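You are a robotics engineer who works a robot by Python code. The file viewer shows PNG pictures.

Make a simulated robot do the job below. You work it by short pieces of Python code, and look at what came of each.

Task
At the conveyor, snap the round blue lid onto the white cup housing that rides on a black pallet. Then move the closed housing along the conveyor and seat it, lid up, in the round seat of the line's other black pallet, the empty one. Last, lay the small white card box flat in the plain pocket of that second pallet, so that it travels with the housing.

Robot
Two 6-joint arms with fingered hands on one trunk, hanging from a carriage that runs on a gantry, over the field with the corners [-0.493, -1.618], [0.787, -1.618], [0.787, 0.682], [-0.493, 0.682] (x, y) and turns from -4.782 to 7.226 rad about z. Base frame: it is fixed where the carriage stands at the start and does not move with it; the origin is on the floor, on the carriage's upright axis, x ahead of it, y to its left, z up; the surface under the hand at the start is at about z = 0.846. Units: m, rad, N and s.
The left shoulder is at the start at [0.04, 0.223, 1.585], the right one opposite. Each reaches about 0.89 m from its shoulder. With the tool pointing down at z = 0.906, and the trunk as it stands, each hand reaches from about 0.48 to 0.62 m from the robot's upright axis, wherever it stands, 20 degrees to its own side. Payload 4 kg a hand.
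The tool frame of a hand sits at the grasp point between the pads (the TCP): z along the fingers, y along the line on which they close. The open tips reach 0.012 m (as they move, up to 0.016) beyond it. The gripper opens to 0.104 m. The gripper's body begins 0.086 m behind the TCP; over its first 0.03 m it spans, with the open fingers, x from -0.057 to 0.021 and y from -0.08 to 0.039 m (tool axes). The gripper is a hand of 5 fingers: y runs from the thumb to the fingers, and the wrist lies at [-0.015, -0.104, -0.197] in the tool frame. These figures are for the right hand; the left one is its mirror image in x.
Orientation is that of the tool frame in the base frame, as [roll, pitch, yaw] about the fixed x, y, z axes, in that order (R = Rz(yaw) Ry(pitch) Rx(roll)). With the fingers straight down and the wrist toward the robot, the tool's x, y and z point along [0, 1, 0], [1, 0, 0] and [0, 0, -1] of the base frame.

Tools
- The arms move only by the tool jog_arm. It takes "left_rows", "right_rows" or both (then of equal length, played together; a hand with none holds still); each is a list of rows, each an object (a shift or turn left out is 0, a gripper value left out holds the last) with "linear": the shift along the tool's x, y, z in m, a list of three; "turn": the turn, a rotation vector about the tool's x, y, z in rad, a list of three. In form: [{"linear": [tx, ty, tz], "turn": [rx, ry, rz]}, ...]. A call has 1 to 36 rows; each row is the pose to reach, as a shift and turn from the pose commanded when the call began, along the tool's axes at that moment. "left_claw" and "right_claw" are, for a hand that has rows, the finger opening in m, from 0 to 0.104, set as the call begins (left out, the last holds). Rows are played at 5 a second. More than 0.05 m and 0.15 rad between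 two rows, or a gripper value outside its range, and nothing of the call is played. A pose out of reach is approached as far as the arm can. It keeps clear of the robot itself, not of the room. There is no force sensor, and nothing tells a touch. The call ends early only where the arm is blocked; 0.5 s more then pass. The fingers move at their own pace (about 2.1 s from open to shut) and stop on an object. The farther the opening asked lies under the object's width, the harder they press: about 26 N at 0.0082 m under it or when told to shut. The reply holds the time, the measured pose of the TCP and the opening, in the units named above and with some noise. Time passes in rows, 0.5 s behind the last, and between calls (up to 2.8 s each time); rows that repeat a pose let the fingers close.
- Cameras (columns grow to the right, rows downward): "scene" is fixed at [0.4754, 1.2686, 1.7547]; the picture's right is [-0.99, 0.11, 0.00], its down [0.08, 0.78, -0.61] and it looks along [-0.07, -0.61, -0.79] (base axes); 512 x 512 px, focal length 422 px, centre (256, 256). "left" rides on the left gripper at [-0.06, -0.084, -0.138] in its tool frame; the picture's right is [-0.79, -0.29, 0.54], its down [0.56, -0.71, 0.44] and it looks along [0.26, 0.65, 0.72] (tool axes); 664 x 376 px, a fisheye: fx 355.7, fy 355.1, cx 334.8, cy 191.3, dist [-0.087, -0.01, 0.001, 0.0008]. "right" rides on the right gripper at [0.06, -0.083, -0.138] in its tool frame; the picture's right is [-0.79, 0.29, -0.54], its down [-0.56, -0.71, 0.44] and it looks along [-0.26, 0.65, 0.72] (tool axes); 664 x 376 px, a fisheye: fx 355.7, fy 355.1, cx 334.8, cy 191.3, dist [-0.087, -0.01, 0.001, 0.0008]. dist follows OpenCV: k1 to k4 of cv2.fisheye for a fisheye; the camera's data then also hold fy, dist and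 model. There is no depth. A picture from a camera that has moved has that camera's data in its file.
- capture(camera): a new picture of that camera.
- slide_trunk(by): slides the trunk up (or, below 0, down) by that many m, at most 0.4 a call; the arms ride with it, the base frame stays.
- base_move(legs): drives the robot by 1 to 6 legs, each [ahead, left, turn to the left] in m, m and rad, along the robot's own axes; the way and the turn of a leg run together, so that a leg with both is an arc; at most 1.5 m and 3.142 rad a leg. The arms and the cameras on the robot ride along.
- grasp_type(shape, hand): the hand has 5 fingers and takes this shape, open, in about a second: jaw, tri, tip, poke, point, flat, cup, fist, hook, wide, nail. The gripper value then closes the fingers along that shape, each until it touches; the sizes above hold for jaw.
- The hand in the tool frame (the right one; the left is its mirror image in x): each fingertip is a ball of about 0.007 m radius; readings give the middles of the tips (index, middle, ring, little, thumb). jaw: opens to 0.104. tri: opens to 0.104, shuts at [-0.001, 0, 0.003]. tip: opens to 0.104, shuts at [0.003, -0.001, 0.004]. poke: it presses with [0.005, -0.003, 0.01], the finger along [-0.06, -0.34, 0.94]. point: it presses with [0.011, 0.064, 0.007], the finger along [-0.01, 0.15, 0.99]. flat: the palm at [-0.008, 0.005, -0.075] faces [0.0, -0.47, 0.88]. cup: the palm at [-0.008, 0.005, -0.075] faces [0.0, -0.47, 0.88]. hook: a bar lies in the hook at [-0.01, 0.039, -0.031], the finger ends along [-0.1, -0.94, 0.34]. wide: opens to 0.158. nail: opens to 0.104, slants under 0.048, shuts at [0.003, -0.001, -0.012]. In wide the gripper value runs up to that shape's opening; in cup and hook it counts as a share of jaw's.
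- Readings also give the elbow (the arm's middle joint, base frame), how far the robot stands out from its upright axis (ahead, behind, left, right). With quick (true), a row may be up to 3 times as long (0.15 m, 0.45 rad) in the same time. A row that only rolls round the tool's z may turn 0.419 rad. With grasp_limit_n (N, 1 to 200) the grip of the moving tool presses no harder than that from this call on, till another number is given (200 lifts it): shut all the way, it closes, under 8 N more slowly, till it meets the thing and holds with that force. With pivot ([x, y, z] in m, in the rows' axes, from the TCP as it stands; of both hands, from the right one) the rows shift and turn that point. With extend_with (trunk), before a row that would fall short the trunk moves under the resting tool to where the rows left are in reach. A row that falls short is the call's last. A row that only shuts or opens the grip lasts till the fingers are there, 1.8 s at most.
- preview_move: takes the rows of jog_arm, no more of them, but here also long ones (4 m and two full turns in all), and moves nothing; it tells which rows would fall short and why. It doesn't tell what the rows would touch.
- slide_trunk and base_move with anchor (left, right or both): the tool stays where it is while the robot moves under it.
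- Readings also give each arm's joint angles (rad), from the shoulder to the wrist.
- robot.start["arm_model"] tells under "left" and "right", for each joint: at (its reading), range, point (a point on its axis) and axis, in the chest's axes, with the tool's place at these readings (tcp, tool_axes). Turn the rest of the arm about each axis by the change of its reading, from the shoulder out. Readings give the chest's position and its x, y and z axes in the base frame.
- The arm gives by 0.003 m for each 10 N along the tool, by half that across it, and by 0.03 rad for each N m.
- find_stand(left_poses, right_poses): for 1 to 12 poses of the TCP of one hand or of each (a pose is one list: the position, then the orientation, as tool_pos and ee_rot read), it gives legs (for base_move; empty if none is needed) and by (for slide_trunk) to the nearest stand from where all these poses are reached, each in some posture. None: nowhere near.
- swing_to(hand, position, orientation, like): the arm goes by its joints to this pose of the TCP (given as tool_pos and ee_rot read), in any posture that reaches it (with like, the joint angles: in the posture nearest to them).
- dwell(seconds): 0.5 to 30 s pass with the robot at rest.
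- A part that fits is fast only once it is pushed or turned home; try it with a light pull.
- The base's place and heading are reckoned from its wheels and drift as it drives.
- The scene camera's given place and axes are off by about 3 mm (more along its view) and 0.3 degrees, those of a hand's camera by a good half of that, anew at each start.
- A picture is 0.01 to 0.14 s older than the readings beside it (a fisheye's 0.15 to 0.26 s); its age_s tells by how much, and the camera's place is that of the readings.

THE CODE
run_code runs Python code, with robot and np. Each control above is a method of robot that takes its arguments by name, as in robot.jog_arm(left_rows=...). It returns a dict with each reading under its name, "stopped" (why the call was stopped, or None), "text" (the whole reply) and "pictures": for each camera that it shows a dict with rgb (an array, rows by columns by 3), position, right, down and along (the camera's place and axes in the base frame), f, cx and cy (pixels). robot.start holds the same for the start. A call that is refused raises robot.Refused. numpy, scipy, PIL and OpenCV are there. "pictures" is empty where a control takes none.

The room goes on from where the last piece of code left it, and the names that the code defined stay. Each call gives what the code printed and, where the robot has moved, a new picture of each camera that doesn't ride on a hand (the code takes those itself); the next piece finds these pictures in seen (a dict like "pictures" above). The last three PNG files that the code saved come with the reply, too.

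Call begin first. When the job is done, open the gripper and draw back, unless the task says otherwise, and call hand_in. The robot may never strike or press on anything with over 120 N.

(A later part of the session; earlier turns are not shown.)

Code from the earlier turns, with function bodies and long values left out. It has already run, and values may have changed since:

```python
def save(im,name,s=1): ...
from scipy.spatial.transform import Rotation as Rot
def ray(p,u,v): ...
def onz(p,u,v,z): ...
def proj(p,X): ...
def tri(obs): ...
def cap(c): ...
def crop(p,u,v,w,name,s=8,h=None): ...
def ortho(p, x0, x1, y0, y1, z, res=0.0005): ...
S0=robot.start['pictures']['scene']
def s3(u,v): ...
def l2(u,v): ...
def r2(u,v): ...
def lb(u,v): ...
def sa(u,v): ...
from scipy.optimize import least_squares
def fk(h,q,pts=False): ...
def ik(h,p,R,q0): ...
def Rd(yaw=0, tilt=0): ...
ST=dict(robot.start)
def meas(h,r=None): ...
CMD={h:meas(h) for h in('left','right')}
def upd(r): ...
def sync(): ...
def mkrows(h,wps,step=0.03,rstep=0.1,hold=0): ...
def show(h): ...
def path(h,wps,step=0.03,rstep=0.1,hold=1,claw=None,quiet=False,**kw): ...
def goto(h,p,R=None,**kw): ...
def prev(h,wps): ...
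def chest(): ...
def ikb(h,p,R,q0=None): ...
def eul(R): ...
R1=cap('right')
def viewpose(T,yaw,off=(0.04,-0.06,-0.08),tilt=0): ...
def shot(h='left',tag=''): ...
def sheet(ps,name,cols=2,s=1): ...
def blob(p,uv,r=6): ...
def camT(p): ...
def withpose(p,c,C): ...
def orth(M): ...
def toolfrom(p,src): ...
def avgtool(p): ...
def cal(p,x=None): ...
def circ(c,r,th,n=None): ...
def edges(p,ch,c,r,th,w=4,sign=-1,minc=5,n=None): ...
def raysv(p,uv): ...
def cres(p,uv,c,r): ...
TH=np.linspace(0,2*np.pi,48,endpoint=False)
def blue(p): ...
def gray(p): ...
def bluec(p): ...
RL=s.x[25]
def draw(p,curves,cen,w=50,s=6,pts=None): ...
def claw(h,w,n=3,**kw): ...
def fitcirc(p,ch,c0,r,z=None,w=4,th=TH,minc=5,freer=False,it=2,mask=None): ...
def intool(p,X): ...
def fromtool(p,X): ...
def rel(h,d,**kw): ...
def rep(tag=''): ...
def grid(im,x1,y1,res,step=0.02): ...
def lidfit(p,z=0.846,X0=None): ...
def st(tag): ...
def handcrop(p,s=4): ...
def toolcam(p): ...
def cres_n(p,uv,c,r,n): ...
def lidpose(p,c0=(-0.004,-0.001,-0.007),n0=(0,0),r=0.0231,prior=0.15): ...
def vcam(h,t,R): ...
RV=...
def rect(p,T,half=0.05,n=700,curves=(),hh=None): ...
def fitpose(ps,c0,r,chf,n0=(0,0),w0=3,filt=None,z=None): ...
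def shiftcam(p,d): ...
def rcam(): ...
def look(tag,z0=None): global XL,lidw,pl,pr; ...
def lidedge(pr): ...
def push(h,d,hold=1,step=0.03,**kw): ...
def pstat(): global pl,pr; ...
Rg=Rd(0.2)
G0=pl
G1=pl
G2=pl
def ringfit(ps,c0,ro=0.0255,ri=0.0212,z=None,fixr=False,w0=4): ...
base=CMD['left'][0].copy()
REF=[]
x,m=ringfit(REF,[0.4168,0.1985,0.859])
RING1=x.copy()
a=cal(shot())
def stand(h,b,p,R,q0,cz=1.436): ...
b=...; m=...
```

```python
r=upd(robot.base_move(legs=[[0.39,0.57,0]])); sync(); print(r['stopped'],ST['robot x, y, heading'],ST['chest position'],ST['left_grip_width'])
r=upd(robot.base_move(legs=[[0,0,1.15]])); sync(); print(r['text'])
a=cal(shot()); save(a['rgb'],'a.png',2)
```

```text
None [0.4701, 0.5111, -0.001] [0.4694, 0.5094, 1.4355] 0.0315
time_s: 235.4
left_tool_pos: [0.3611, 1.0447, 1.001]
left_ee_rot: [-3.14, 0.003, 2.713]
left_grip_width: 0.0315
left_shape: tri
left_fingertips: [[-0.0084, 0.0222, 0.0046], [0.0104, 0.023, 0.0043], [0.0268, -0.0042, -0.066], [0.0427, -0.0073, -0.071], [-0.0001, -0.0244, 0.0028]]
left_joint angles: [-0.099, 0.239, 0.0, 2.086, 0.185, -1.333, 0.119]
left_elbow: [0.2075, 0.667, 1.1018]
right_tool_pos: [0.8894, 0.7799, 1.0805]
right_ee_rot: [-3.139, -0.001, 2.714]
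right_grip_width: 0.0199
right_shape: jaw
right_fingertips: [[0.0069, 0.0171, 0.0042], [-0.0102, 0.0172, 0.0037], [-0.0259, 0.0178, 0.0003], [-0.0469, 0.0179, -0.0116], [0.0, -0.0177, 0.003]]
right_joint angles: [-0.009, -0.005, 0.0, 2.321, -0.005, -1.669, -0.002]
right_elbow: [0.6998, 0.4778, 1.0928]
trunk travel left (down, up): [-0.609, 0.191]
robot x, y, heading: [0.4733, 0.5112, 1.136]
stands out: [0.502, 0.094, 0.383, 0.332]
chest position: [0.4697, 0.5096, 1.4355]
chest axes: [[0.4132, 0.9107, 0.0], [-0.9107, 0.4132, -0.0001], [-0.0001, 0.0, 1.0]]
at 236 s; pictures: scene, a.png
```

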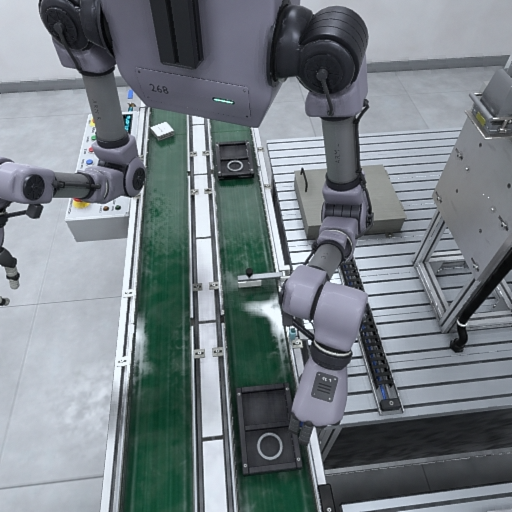

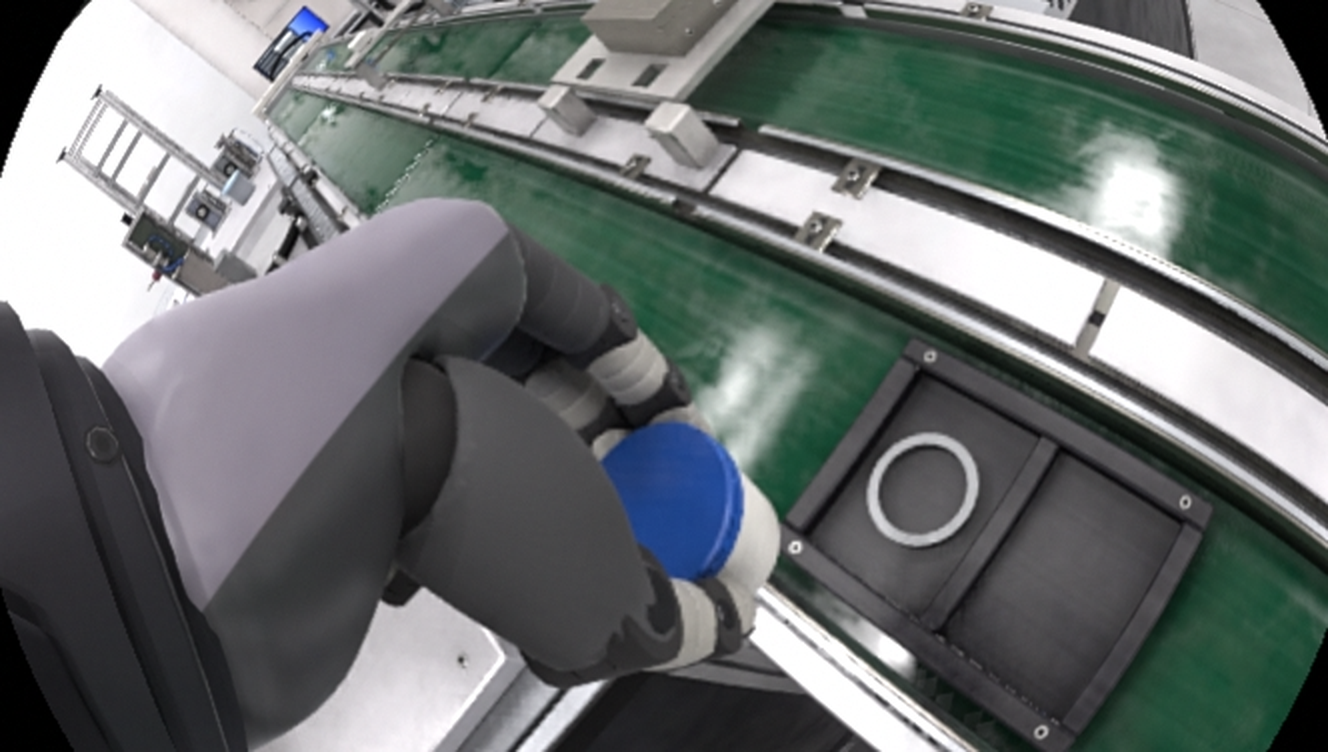

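```python
X0=onz(a,923/2,489/2,0.863); x,m=ringfit([a],X0,RING1[3],RING1[4],fixr=True); print(X0,x,m)
S2=x[:3].copy(); S2[2]=0.863; S2=onz(a,*proj(a,x[:3]),0.863)
Rg=Rd(0.2); V2=[]
b2=np.r_[S2[:2],0.921]
goto('left',b2+Rg@np.array([0.04,-0.05,0.0])+[0,0,0.03],Rg,quiet=True,step=0.02,rstep=0.07)
for o in ([0.04,-0.05,0.0],[0.032,0,0]):
    goto('left',b2+Rg@np.array(o),step=0.02); V2.append(cal(shot()))
x,m=ringfit(V2+[a],S2,RING1[3],RING1[4]); print(x,m)
for q in V2+[a]: print(ringfit([q],x[:3],RING1[3],RING1[4],fixr=True))
RING2=x.copy()
sheet([draw(q,[circ(x[:3],x[3],TH),circ(x[:3],x[4],TH)],x[:3],60,5) for q in V2+[a]],'a.png',3)
sheet([handcrop(q,3) for q in (G0,REF[0],V2[1])],'b.png',3)
```

```text
[0.4164 1.0528 0.863 ] [0.4164 1.0534 0.8641 0.0248 0.02  ] 0.0626026892587804
left pos [0.3587 1.0818 0.9217] err mm [-0.9 -1.3  0.7] rot err [-0.002  0.    -0.001] grip 0.0327 q [0.134, 0.431, 0.0, 1.588, 0.953, -1.335, -0.96] elbow [0.1815, 0.7617, 1.132] chest [0.4696, 0.5097, 1.4355]
left pos [0.4102 1.0828 0.9214] err mm [-0.  -2.4  0.4] rot err [-0.002  0.    -0.001] grip 0.0335 q [0.199, 0.291, 0.0, 1.564, 0.812, -1.377, -0.948] elbow [0.2341, 0.7618, 1.1173] chest [0.4697, 0.5096, 1.4355]
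[0.4168 1.0545 0.86   0.0251 0.0203] 0.2412041046540494
(array([0.4148, 1.0538, 0.863 , 0.0248, 0.02  ]), np.float64(0.08495447063726347))
(array([0.4157, 1.0533, 0.8623, 0.0248, 0.02  ]), np.float64(0.0597575463016746))
(array([0.4164, 1.0534, 0.8641, 0.0248, 0.02  ]), np.float64(0.06260302151661623))
at 242 s; pictures: scene, a.png, b.png
```

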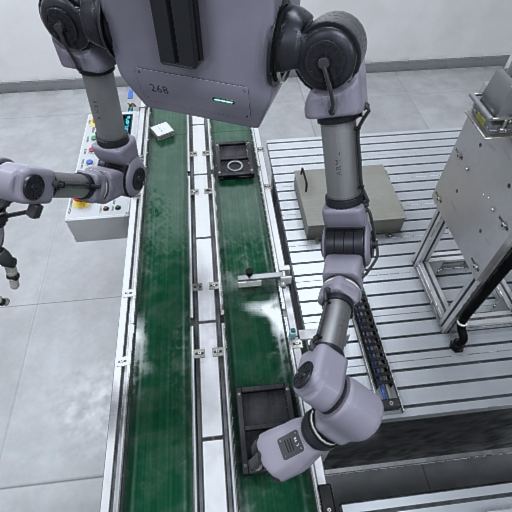

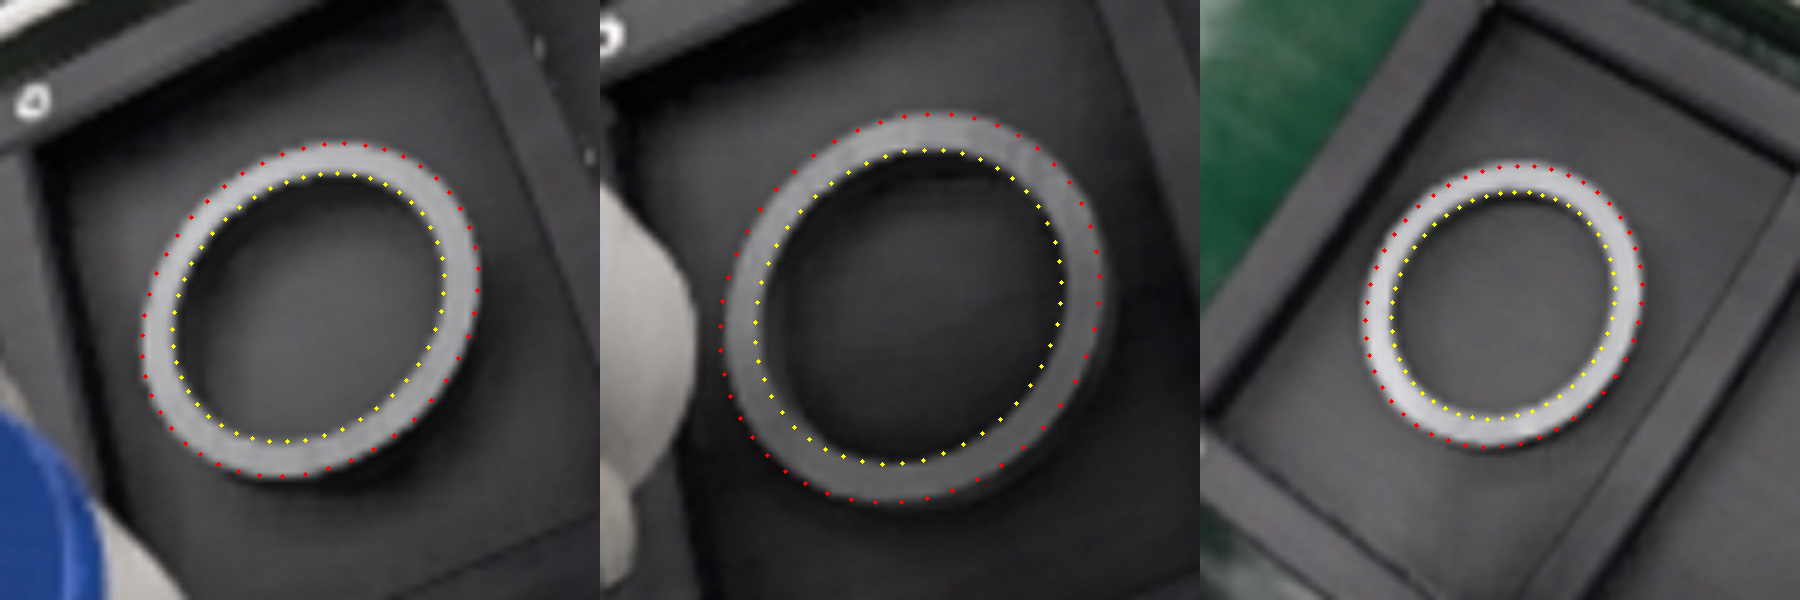

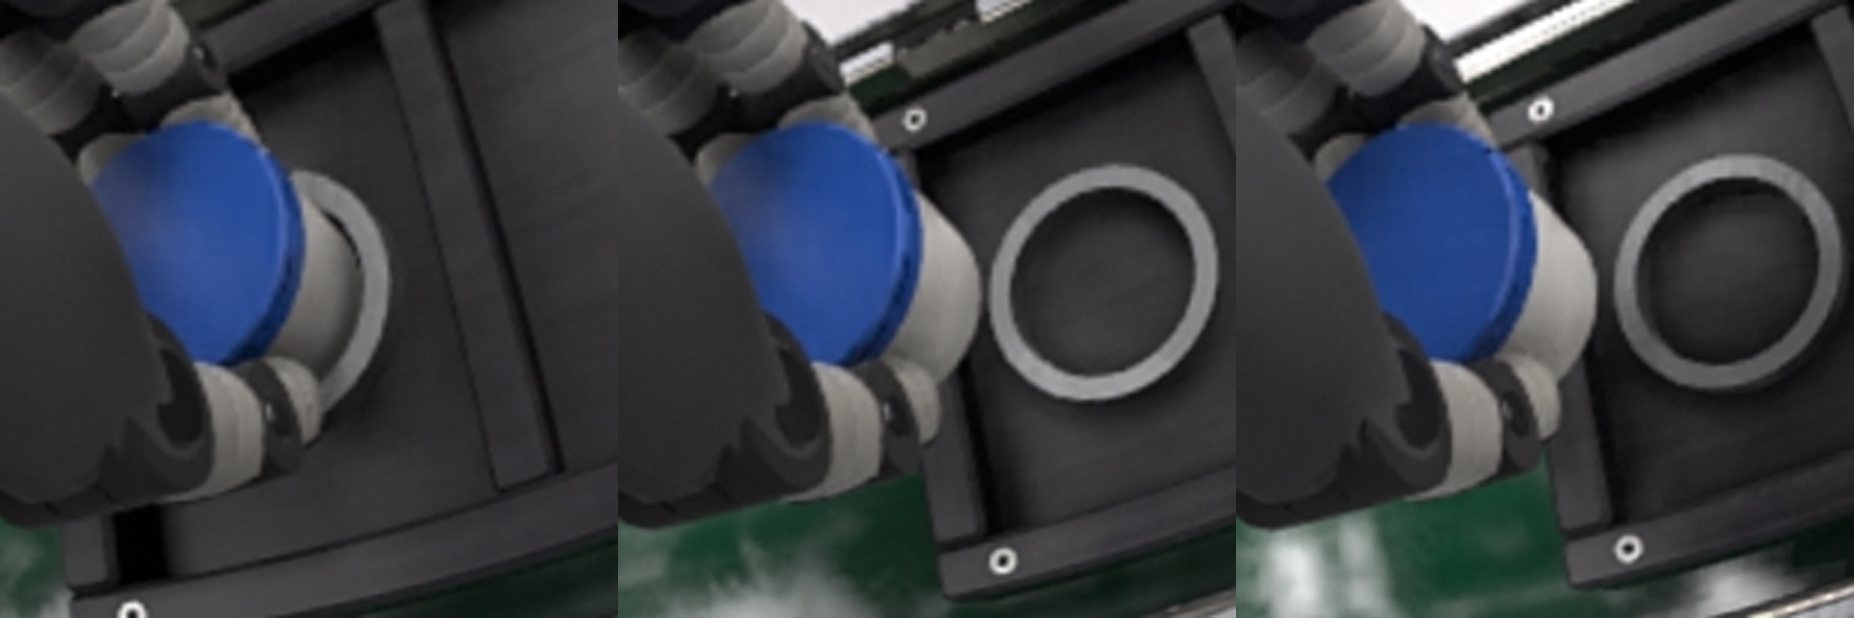

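```python
def ring_in_tool(p,c0):
    x,m=ringfit([p],c0,RING1[3],RING1[4],z=0.863,fixr=True,w0=4); return intool(p,x[:3]),x,m
for q in (G0,G1,G2): print(ring_in_tool(q,RING1[:3]))
S2=np.array([0.4155,1.0535,0.863])
RT=np.array([0.0,0.0,0.0]); RT[:2]=np.mean([intool(q,RING1[:3])[:2] for q in (G0,G1,G2)],0); print('ref',RT)
off=np.mean([q['avg'][0]-q['cmd'][0] for q in V2],0); print(off)
tg=S2-Rg@RT-off; tg[2]=0.9105
path('left',[([tg[0],tg[1],0.921],Rg),(tg,Rg)],step=0.012,quiet=True)
p=cal(shot()); e,x,m=ring_in_tool(p,S2); print(e,x,m)
sheet([draw(q,[circ(c,RING1[3],TH),circ(c,RING1[4],TH)],c,70,5) for q,c in ((G2,ring_in_tool(G2,RING1[:3])[1][:3]),(p,x[:3]))],'a.png')
```

```text
(array([ 0.0003, -0.0024,  0.0132]), array([0.4157, 0.1978, 0.863 , 0.0248, 0.02  ]), np.float64(0.10039704591756002))
(array([ 0.0005, -0.002 ,  0.0274]), array([0.4162, 0.1975, 0.863 , 0.0248, 0.02  ]), np.float64(0.07604395173417024))
(array([ 0.0004, -0.0018,  0.0485]), array([0.4164, 0.1977, 0.863 , 0.0248, 0.02  ]), np.float64(0.07896943253813543))
ref [ 0.0006 -0.0022  0.    ]
[-0.0011 -0.0011  0.0002]
[ 0.001  -0.001   0.0472] [0.4161 1.0538 0.863  0.0248 0.02  ] 0.058441310763109044
at 244 s; pictures: scene, a.png
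```

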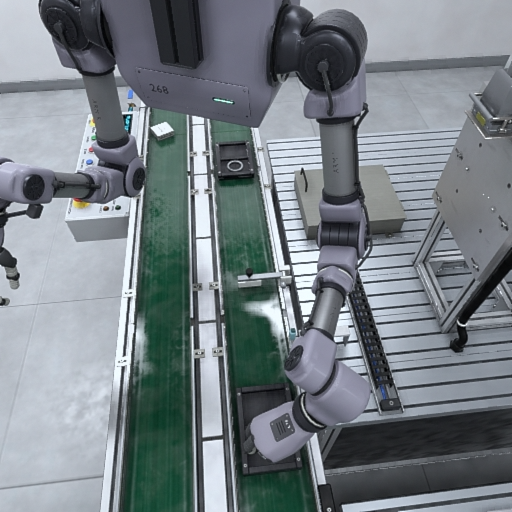

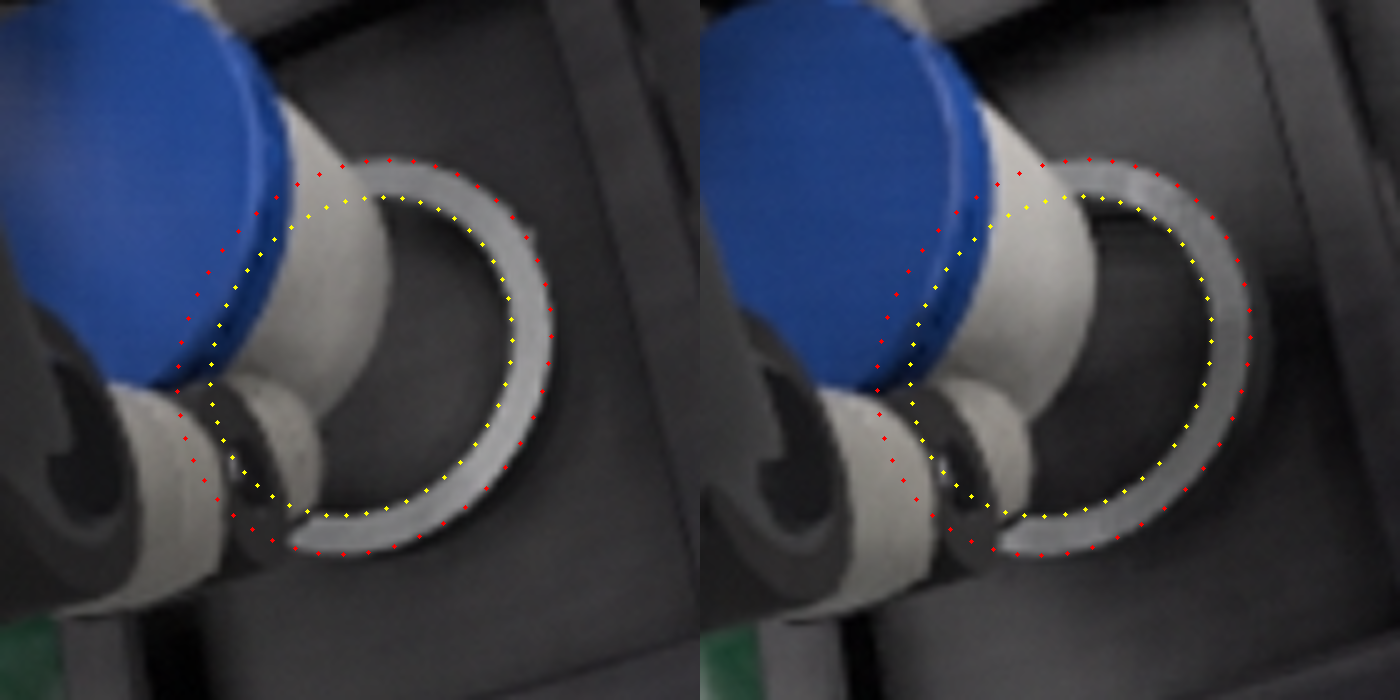

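```python
rel('left',Rg@np.array([0.0006,0.0008,0])+[0,0,-0.020],step=0.007,quiet=True)
p=cal(shot()); e,x,m=ring_in_tool(p,S2); print(e,x,m); P1=p
dd=e-np.array([0.0005,-0.002,0]); rel('left',Rg@np.array([dd[0],dd[1],0])+[0,0,-0.004],quiet=True)
ims=[handcrop(G1,3),handcrop(P1,3)]
for z in (0.8830,0.8795,0.8762):
    rel('left',[0,0,z-CMD['left'][0][2]],step=0.002,quiet=True)
    p=cal(shot()); e,x,m=ring_in_tool(p,S2); dz=p['avg'][0][2]-CMD['left'][0][2]
    print(z,'dz %.1f'%(dz*1000),e,ST['left_grip_width']); ims.append(handcrop(p,3))
    if dz>0.0025: break
sheet(ims+[handcrop(G0,3)],'a.png',3)
```

```text
[ 0.     -0.0023  0.0278] [0.4156 1.0535 0.863  0.0248 0.02  ] 0.06616760643350997
0.883 dz -0.4 [-0.0002 -0.0025  0.0196] 0.0337
0.8795 dz -0.3 [-0.0001 -0.0025  0.0162] 0.0337
0.8762 dz -0.3 [-0.     -0.0031  0.0129] 0.0337
at 250 s; pictures: scene, a.png
```

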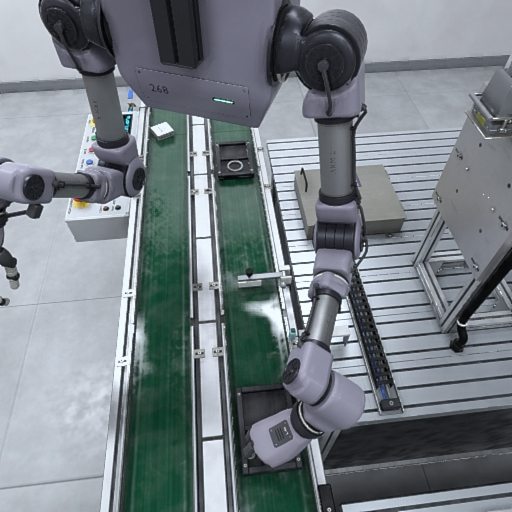

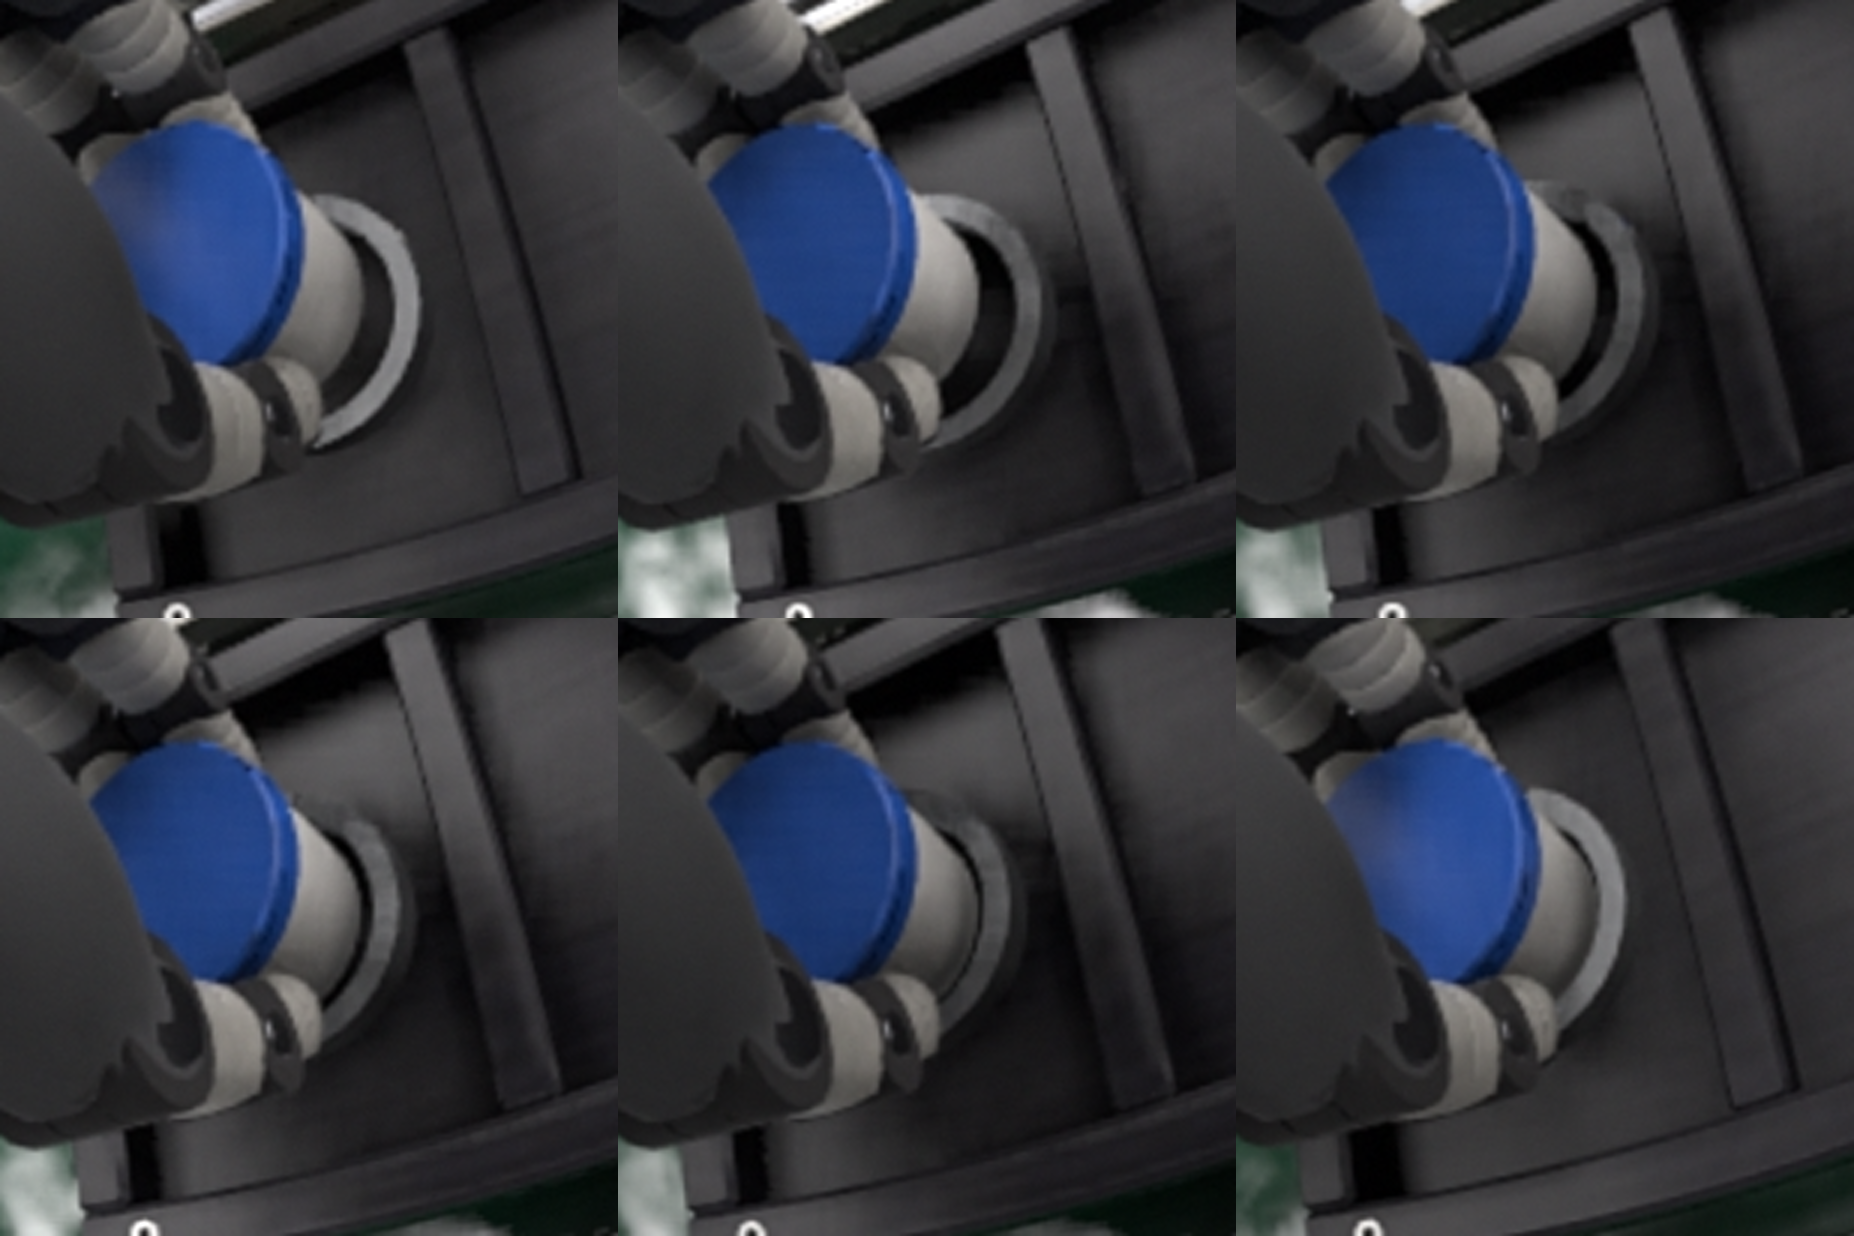

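```python
rel('left',Rg@np.array([-0.0002,-0.0003,0])+[0,0,-0.0008],quiet=True)
claw('left',0.057,n=5)
p=cal(shot()); ims=[handcrop(p,3)]
rel('left',[0,0,0.045],step=0.008,quiet=True)
W=[]
T=S2+[0,-0.02,0.02]
for y,o in ((0.2,(0.02,-0.06,-0.05)),(0.9,(0.06,-0.05,-0.05)),(1.7,(0.06,-0.05,-0.05))):
    pp,R=viewpose(T,y,o); print(ikb('left',pp,R)[1:]); goto('left',pp,R,quiet=True); W.append(cal(shot()))
x,m,E=fitpose(W,S2+[0,0,0.0222],RL,blue,w0=5); print('lid',x,m)
sheet(W,'a.png',2); sheet([rect(q,S2+[0,0,0.01],0.045,550,[circ(x[:3],RL,TH,np.r_[x[3:],1])]) for q in W],'b.png',3)
```

```text
(np.float64(2.6913581537026116e-12), np.float64(0.6250553590707699), np.float64(0.12946628130538054))
(np.float64(1.920765295270477e-09), np.float64(0.5231741453472343), np.float64(0.1117923378726578))
(np.float64(7.693613415536406e-11), np.float64(0.20800800142337136), np.float64(0.11696264315408852))
lid [ 0.417   1.0571  0.8866 -0.014   0.0325] 0.23280437517342495
at 262 s; pictures: scene, a.png, b.png
```

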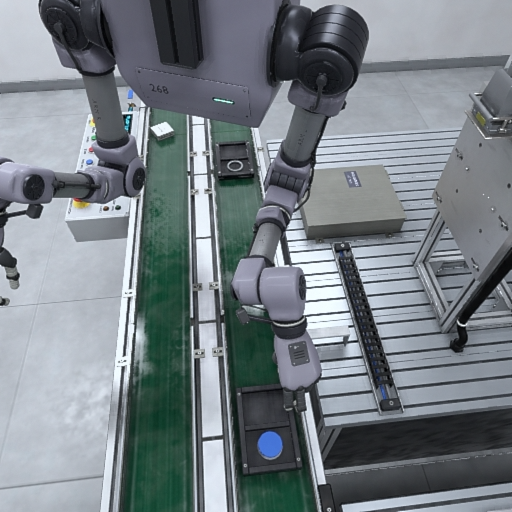

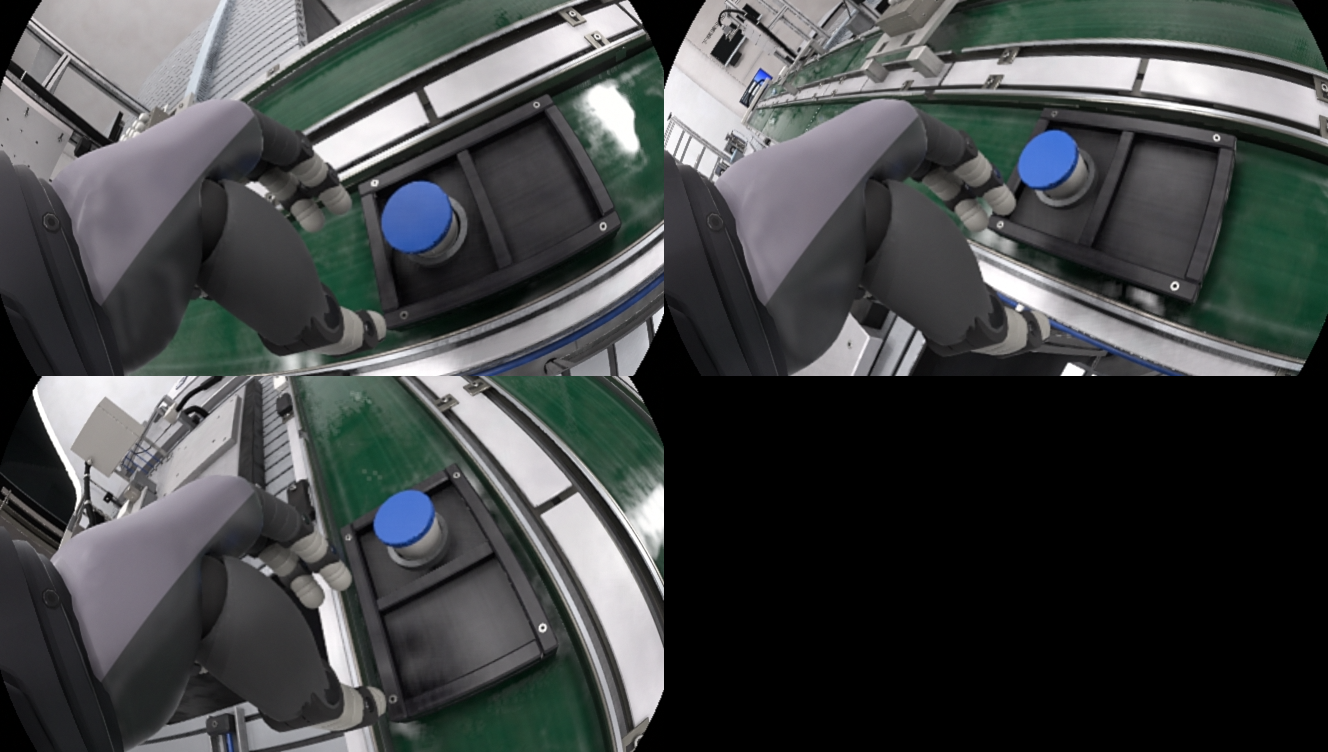

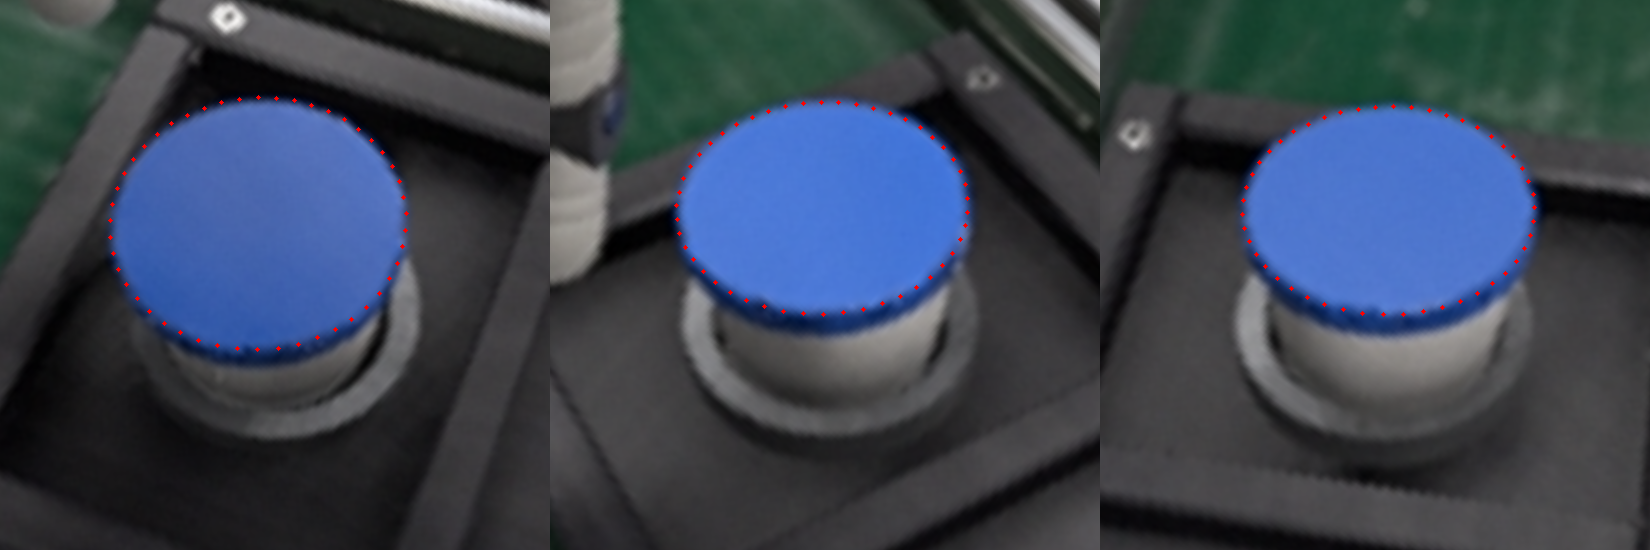

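```python
seeds={0:[(537,104),(374,183),(404,315),(603,226)],1:[(552,137),None,(336,225),(510,286)],2:[(542,252),(456,99),(348,162),(393,323)]}
SC2=[]
for j in range(4):
    X,res=tri([(W[i],*blob(W[i],seeds[i][j],4)) for i in range(3) if seeds[i][j]]); print(X,np.round(np.array(res)*1000,1)); SC2.append(X)
SC2=np.array(SC2); print(SC2.mean(0))
xr,m=ringfit(W,S2,RING1[3],RING1[4],fixr=True); print('ring',xr,m)
sheet([grid(ortho(q,0.34,0.49,0.92,1.11,SC2[:,2].mean(),0.00025),0.49,1.11,0.00025,0.01) for q in (W[0],W[2])],'a.png')
```

```text
[0.4683 0.9453 0.8652] [0.3 0.3 0.4]
[0.4688 1.0853 0.8652] [0.4 0.4]
[0.3654 1.0842 0.8664] [0.3 0.6 0.3]
[0.365  0.9458 0.8636] [0.4 0.4 0.5]
[0.4169 1.0151 0.8651]
ring [0.4169 1.0543 0.8614 0.025  0.0203] 0.1487022395217693
at 262 s; pictures: a.png
```

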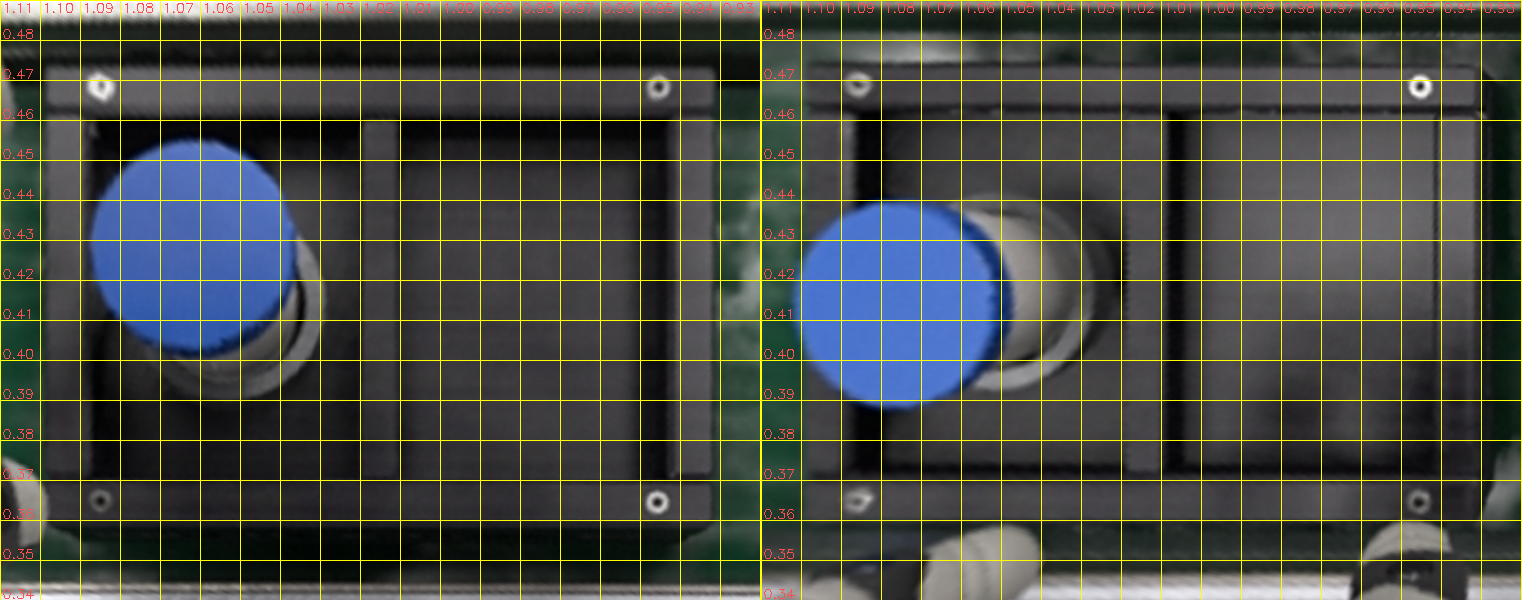

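```python
def sc(u,v): return (S0,138+(u+.5)/14-.5,105+(v+.5)/14-.5)
def r1(u,v): return (R1,u/2-.25,v/2-.25)
for z in (0.86,0.865): print([onz(*r1(*q),z).round(4).tolist() for q in((217,138),(296,150),(274,220),(191,205))])
print('wall',onz(S0,250,70,0))
c,Aa=chest(); hd=np.arctan2(Aa[1,0],Aa[0,0]); print(hd)
path('left',[(CMD['left'][0]+[0,0,0.05],None),(c+Aa@np.array([0.44,0.30,-0.435]),Rd(hd))],step=0.025)
r=upd(robot.base_move(legs=[[0,0,-hd]])); sync(); print(r['stopped'],ST['chest position'],ST['chest axes'][0])
c,Aa=chest(); dv=Aa.T@(np.array([0.2,-0.32,c[2]])-c)
r=upd(robot.base_move(legs=[[float(dv[0]),float(dv[1]),0]])); sync(); print(r['stopped'],ST['chest position'],ST['chest axes'][0]); show('left')
a=cal(shot()); save(a['rgb'],'a.png',2)
```

```text
[[0.6679, 0.0213, 0.86], [0.6994, -0.0316, 0.86], [0.6453, -0.0609, 0.86], [0.6162, -0.0081, 0.86]]
[[0.6641, 0.0179, 0.865], [0.6952, -0.0342, 0.865], [0.6419, -0.0631, 0.865], [0.6132, -0.0111, 0.865]]
wall [ 0.1718 -1.9789  0.    ]
1.1451702154060817
left pos [0.3745 0.9659 0.9393] err mm [ -3.5 -68.4 -61.2] rot err [0.003 0.002 0.554] grip 0.0562 q [-0.274, -0.201, 0.0, 1.997, -0.504, -1.141, 0.517] elbow [0.3184, 0.5536, 1.1029] chest [0.4697, 0.5097, 1.4355]
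time_s: 262.4
left_tool_pos: [0.3745, 0.9659, 0.9393]
left_ee_rot: [3.139, -0.002, -3.013]
left_grip_width: 0.0562
left_shape: tri
left_fingertips: [[-0.009, 0.0358, 0.004], [0.0095, 0.035, 0.0041], [0.0264, -0.0067, -0.0562], [0.0423, -0.0099, -0.0623], [-0.0001, -0.0372, 0.0036]]
left_joint angles: [-0.274, -0.201, 0.0, 1.997, -0.504, -1.141, 0.517]
left_elbow: [0.3184, 0.5536, 1.1029]
left hand out of reach, approached as far as the arm can: row 1 (row 1: the arm would meet the robot's body; short by 0.017 m and 0.0 rad)
right_tool_pos: [0.8892, 0.7802, 1.0805]
right_ee_rot: [-3.139, -0.002, 2.714]
right_grip_width: 0.0199
right_shape: jaw
right_fingertips: [[0.0069, 0.0171, 0.0042], [-0.0102, 0.0172, 0.0037], [-0.0259, 0.0178, 0.0003], [-0.0469, 0.0179, -0.0116], [0.0, -0.0177, 0.003]]
right_joint angles: [-0.009, -0.005, 0.0, 2.321, -0.005, -1.669, -0.002]
right_elbow: [0.6977, 0.4787, 1.0914]
left joints allow a turn about the tool's z of: [2.443, 0.0]
trunk travel left (down, up): [-0.609, 0.191]
robot x, y, heading: [0.4733, 0.5112, 1.136]
stands out: [0.475, 0.094, 0.341, 0.332]
chest position: [0.4697, 0.5097, 1.4355]
chest axes: [[0.4129, 0.9108, 0.0001], [-0.9108, 0.4129, 0.0], [-0.0001, -0.0001, 1.0]]
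Traceback (most recent call last):
  File "code57", line 7, in <module>
    path('left',[(CMD['left'][0]+[0,0,0.05],None),(c+Aa@np.array([0.44,0.30,-0.435]),Rd(hd))],step=0.025)
    ~~~~^^^^^^^^^^^^^^^^^^^^^^^^^^^^^^^^^^^^^^^^^^^^^^^^^^^^^^^^^^^^^^^^^^^^^^^^^^^^^^^^^^^^^^^^^^^^^^^^^
  File "code5", line 35, in path
    print(r['text']); CMD[h]=meas(h); raise RuntimeError('move fell short')
                                      ^^^^^^^^^^^^^^^^^^^^^^^^^^^^^^^^^^^^^
RuntimeError: move fell short
at 262 s; pictures: scene
```

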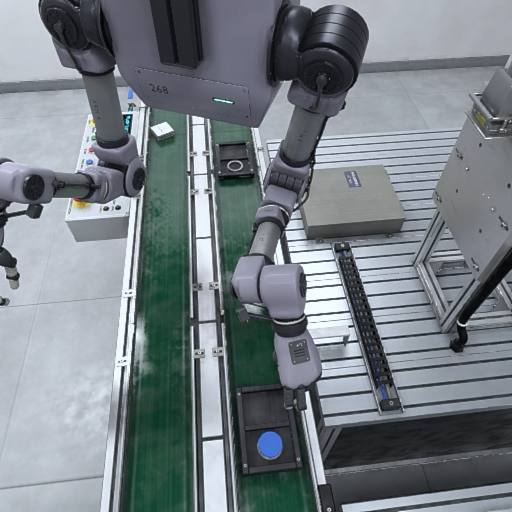

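```python
w=[(CMD['left'][0]+[-0.005,0.02,0.005],Rd(1.45)),(c+Aa@np.array([0.44,0.30,-0.435]),Rd(hd))]
prev('left',w)
path('left',w,step=0.025)
r=upd(robot.base_move(legs=[[0,0,float(-hd)]])); sync(); print(r['stopped'],ST['chest position'],ST['chest axes'][0])
c,Aa=chest(); dv=Aa.T@(np.array([0.2,-0.32,c[2]])-c)
r=upd(robot.base_move(legs=[[float(dv[0]),float(dv[1]),0]])); sync(); print(r['stopped'],ST['chest position'],ST['chest axes'][0]); show('left')
a=cal(shot()); save(a['rgb'],'a.png',2)
```

```text
every row is in reach
left fingertips at the last pose, as now bent (base frame): [[0.399, 1.063, 0.998], [0.382, 1.07, 0.998], [0.35, 1.039, 1.058], [0.334, 1.043, 1.063], [0.362, 1.001, 0.999]]
left pos [0.3772 1.0347 1.0022] err mm [-0.8  0.4  1.7] rot err [-0.004 -0.002 -0.001] grip 0.0562 q [-0.089, 0.15, 0.0, 2.098, 0.119, -1.361, 0.079] elbow [0.2376, 0.6603, 1.0979] chest [0.4696, 0.5097, 1.4355]
None [0.4696, 0.5096, 1.4355] [1.0, 0.0017, 0.0]
None [0.2011, -0.3229, 1.4351] [1.0, 0.0064, 0.0]
left pos [ 0.6384 -0.018   1.0026] err mm [0. 0. 0.] rot err [0. 0. 0.] grip 0.0562 q [-0.089, 0.15, 0.0, 2.098, 0.117, -1.361, 0.08] elbow [0.2369, -0.0482, 1.0976] chest [0.2011, -0.3229, 1.4351]
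at 273 s; pictures: scene, a.png
```

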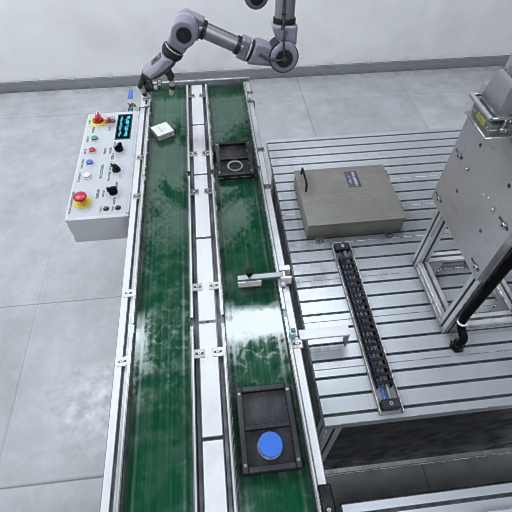

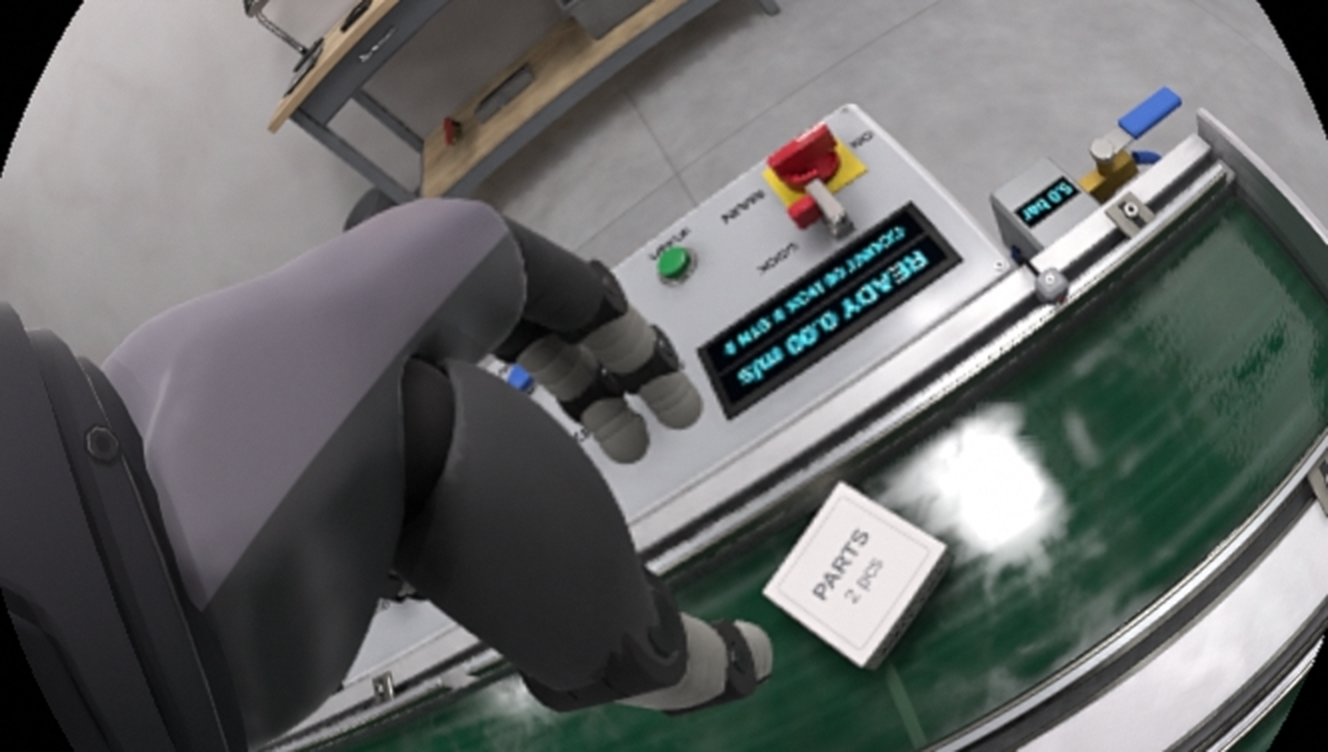

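```python
BX=np.array([0.655,-0.022,0.862]); VB=[a]
for y,o in ((0.0,(0.07,-0.06,-0.07)),(0.9,(0.05,-0.06,-0.07)),(-0.7,(0.05,-0.06,-0.07))):
    pp,R=viewpose(BX,y,o); print(ikb('left',pp,R)[1:]); goto('left',pp,R,quiet=True); VB.append(cal(shot()))
sheet([rect(q,BX,0.06,700) for q in VB],'a.png',2)
```

```text
(np.float64(9.29079466207842e-16), np.float64(0.49409823099933803), np.float64(0.10985260484961289))
(np.float64(3.1313999898936115e-11), np.float64(0.20655050650357668), np.float64(0.12091351474492448))
(np.float64(8.1515477665172e-09), np.float64(0.8086290169949808), np.float64(0.11912512332156489))
at 282 s; pictures: scene, a.png
```

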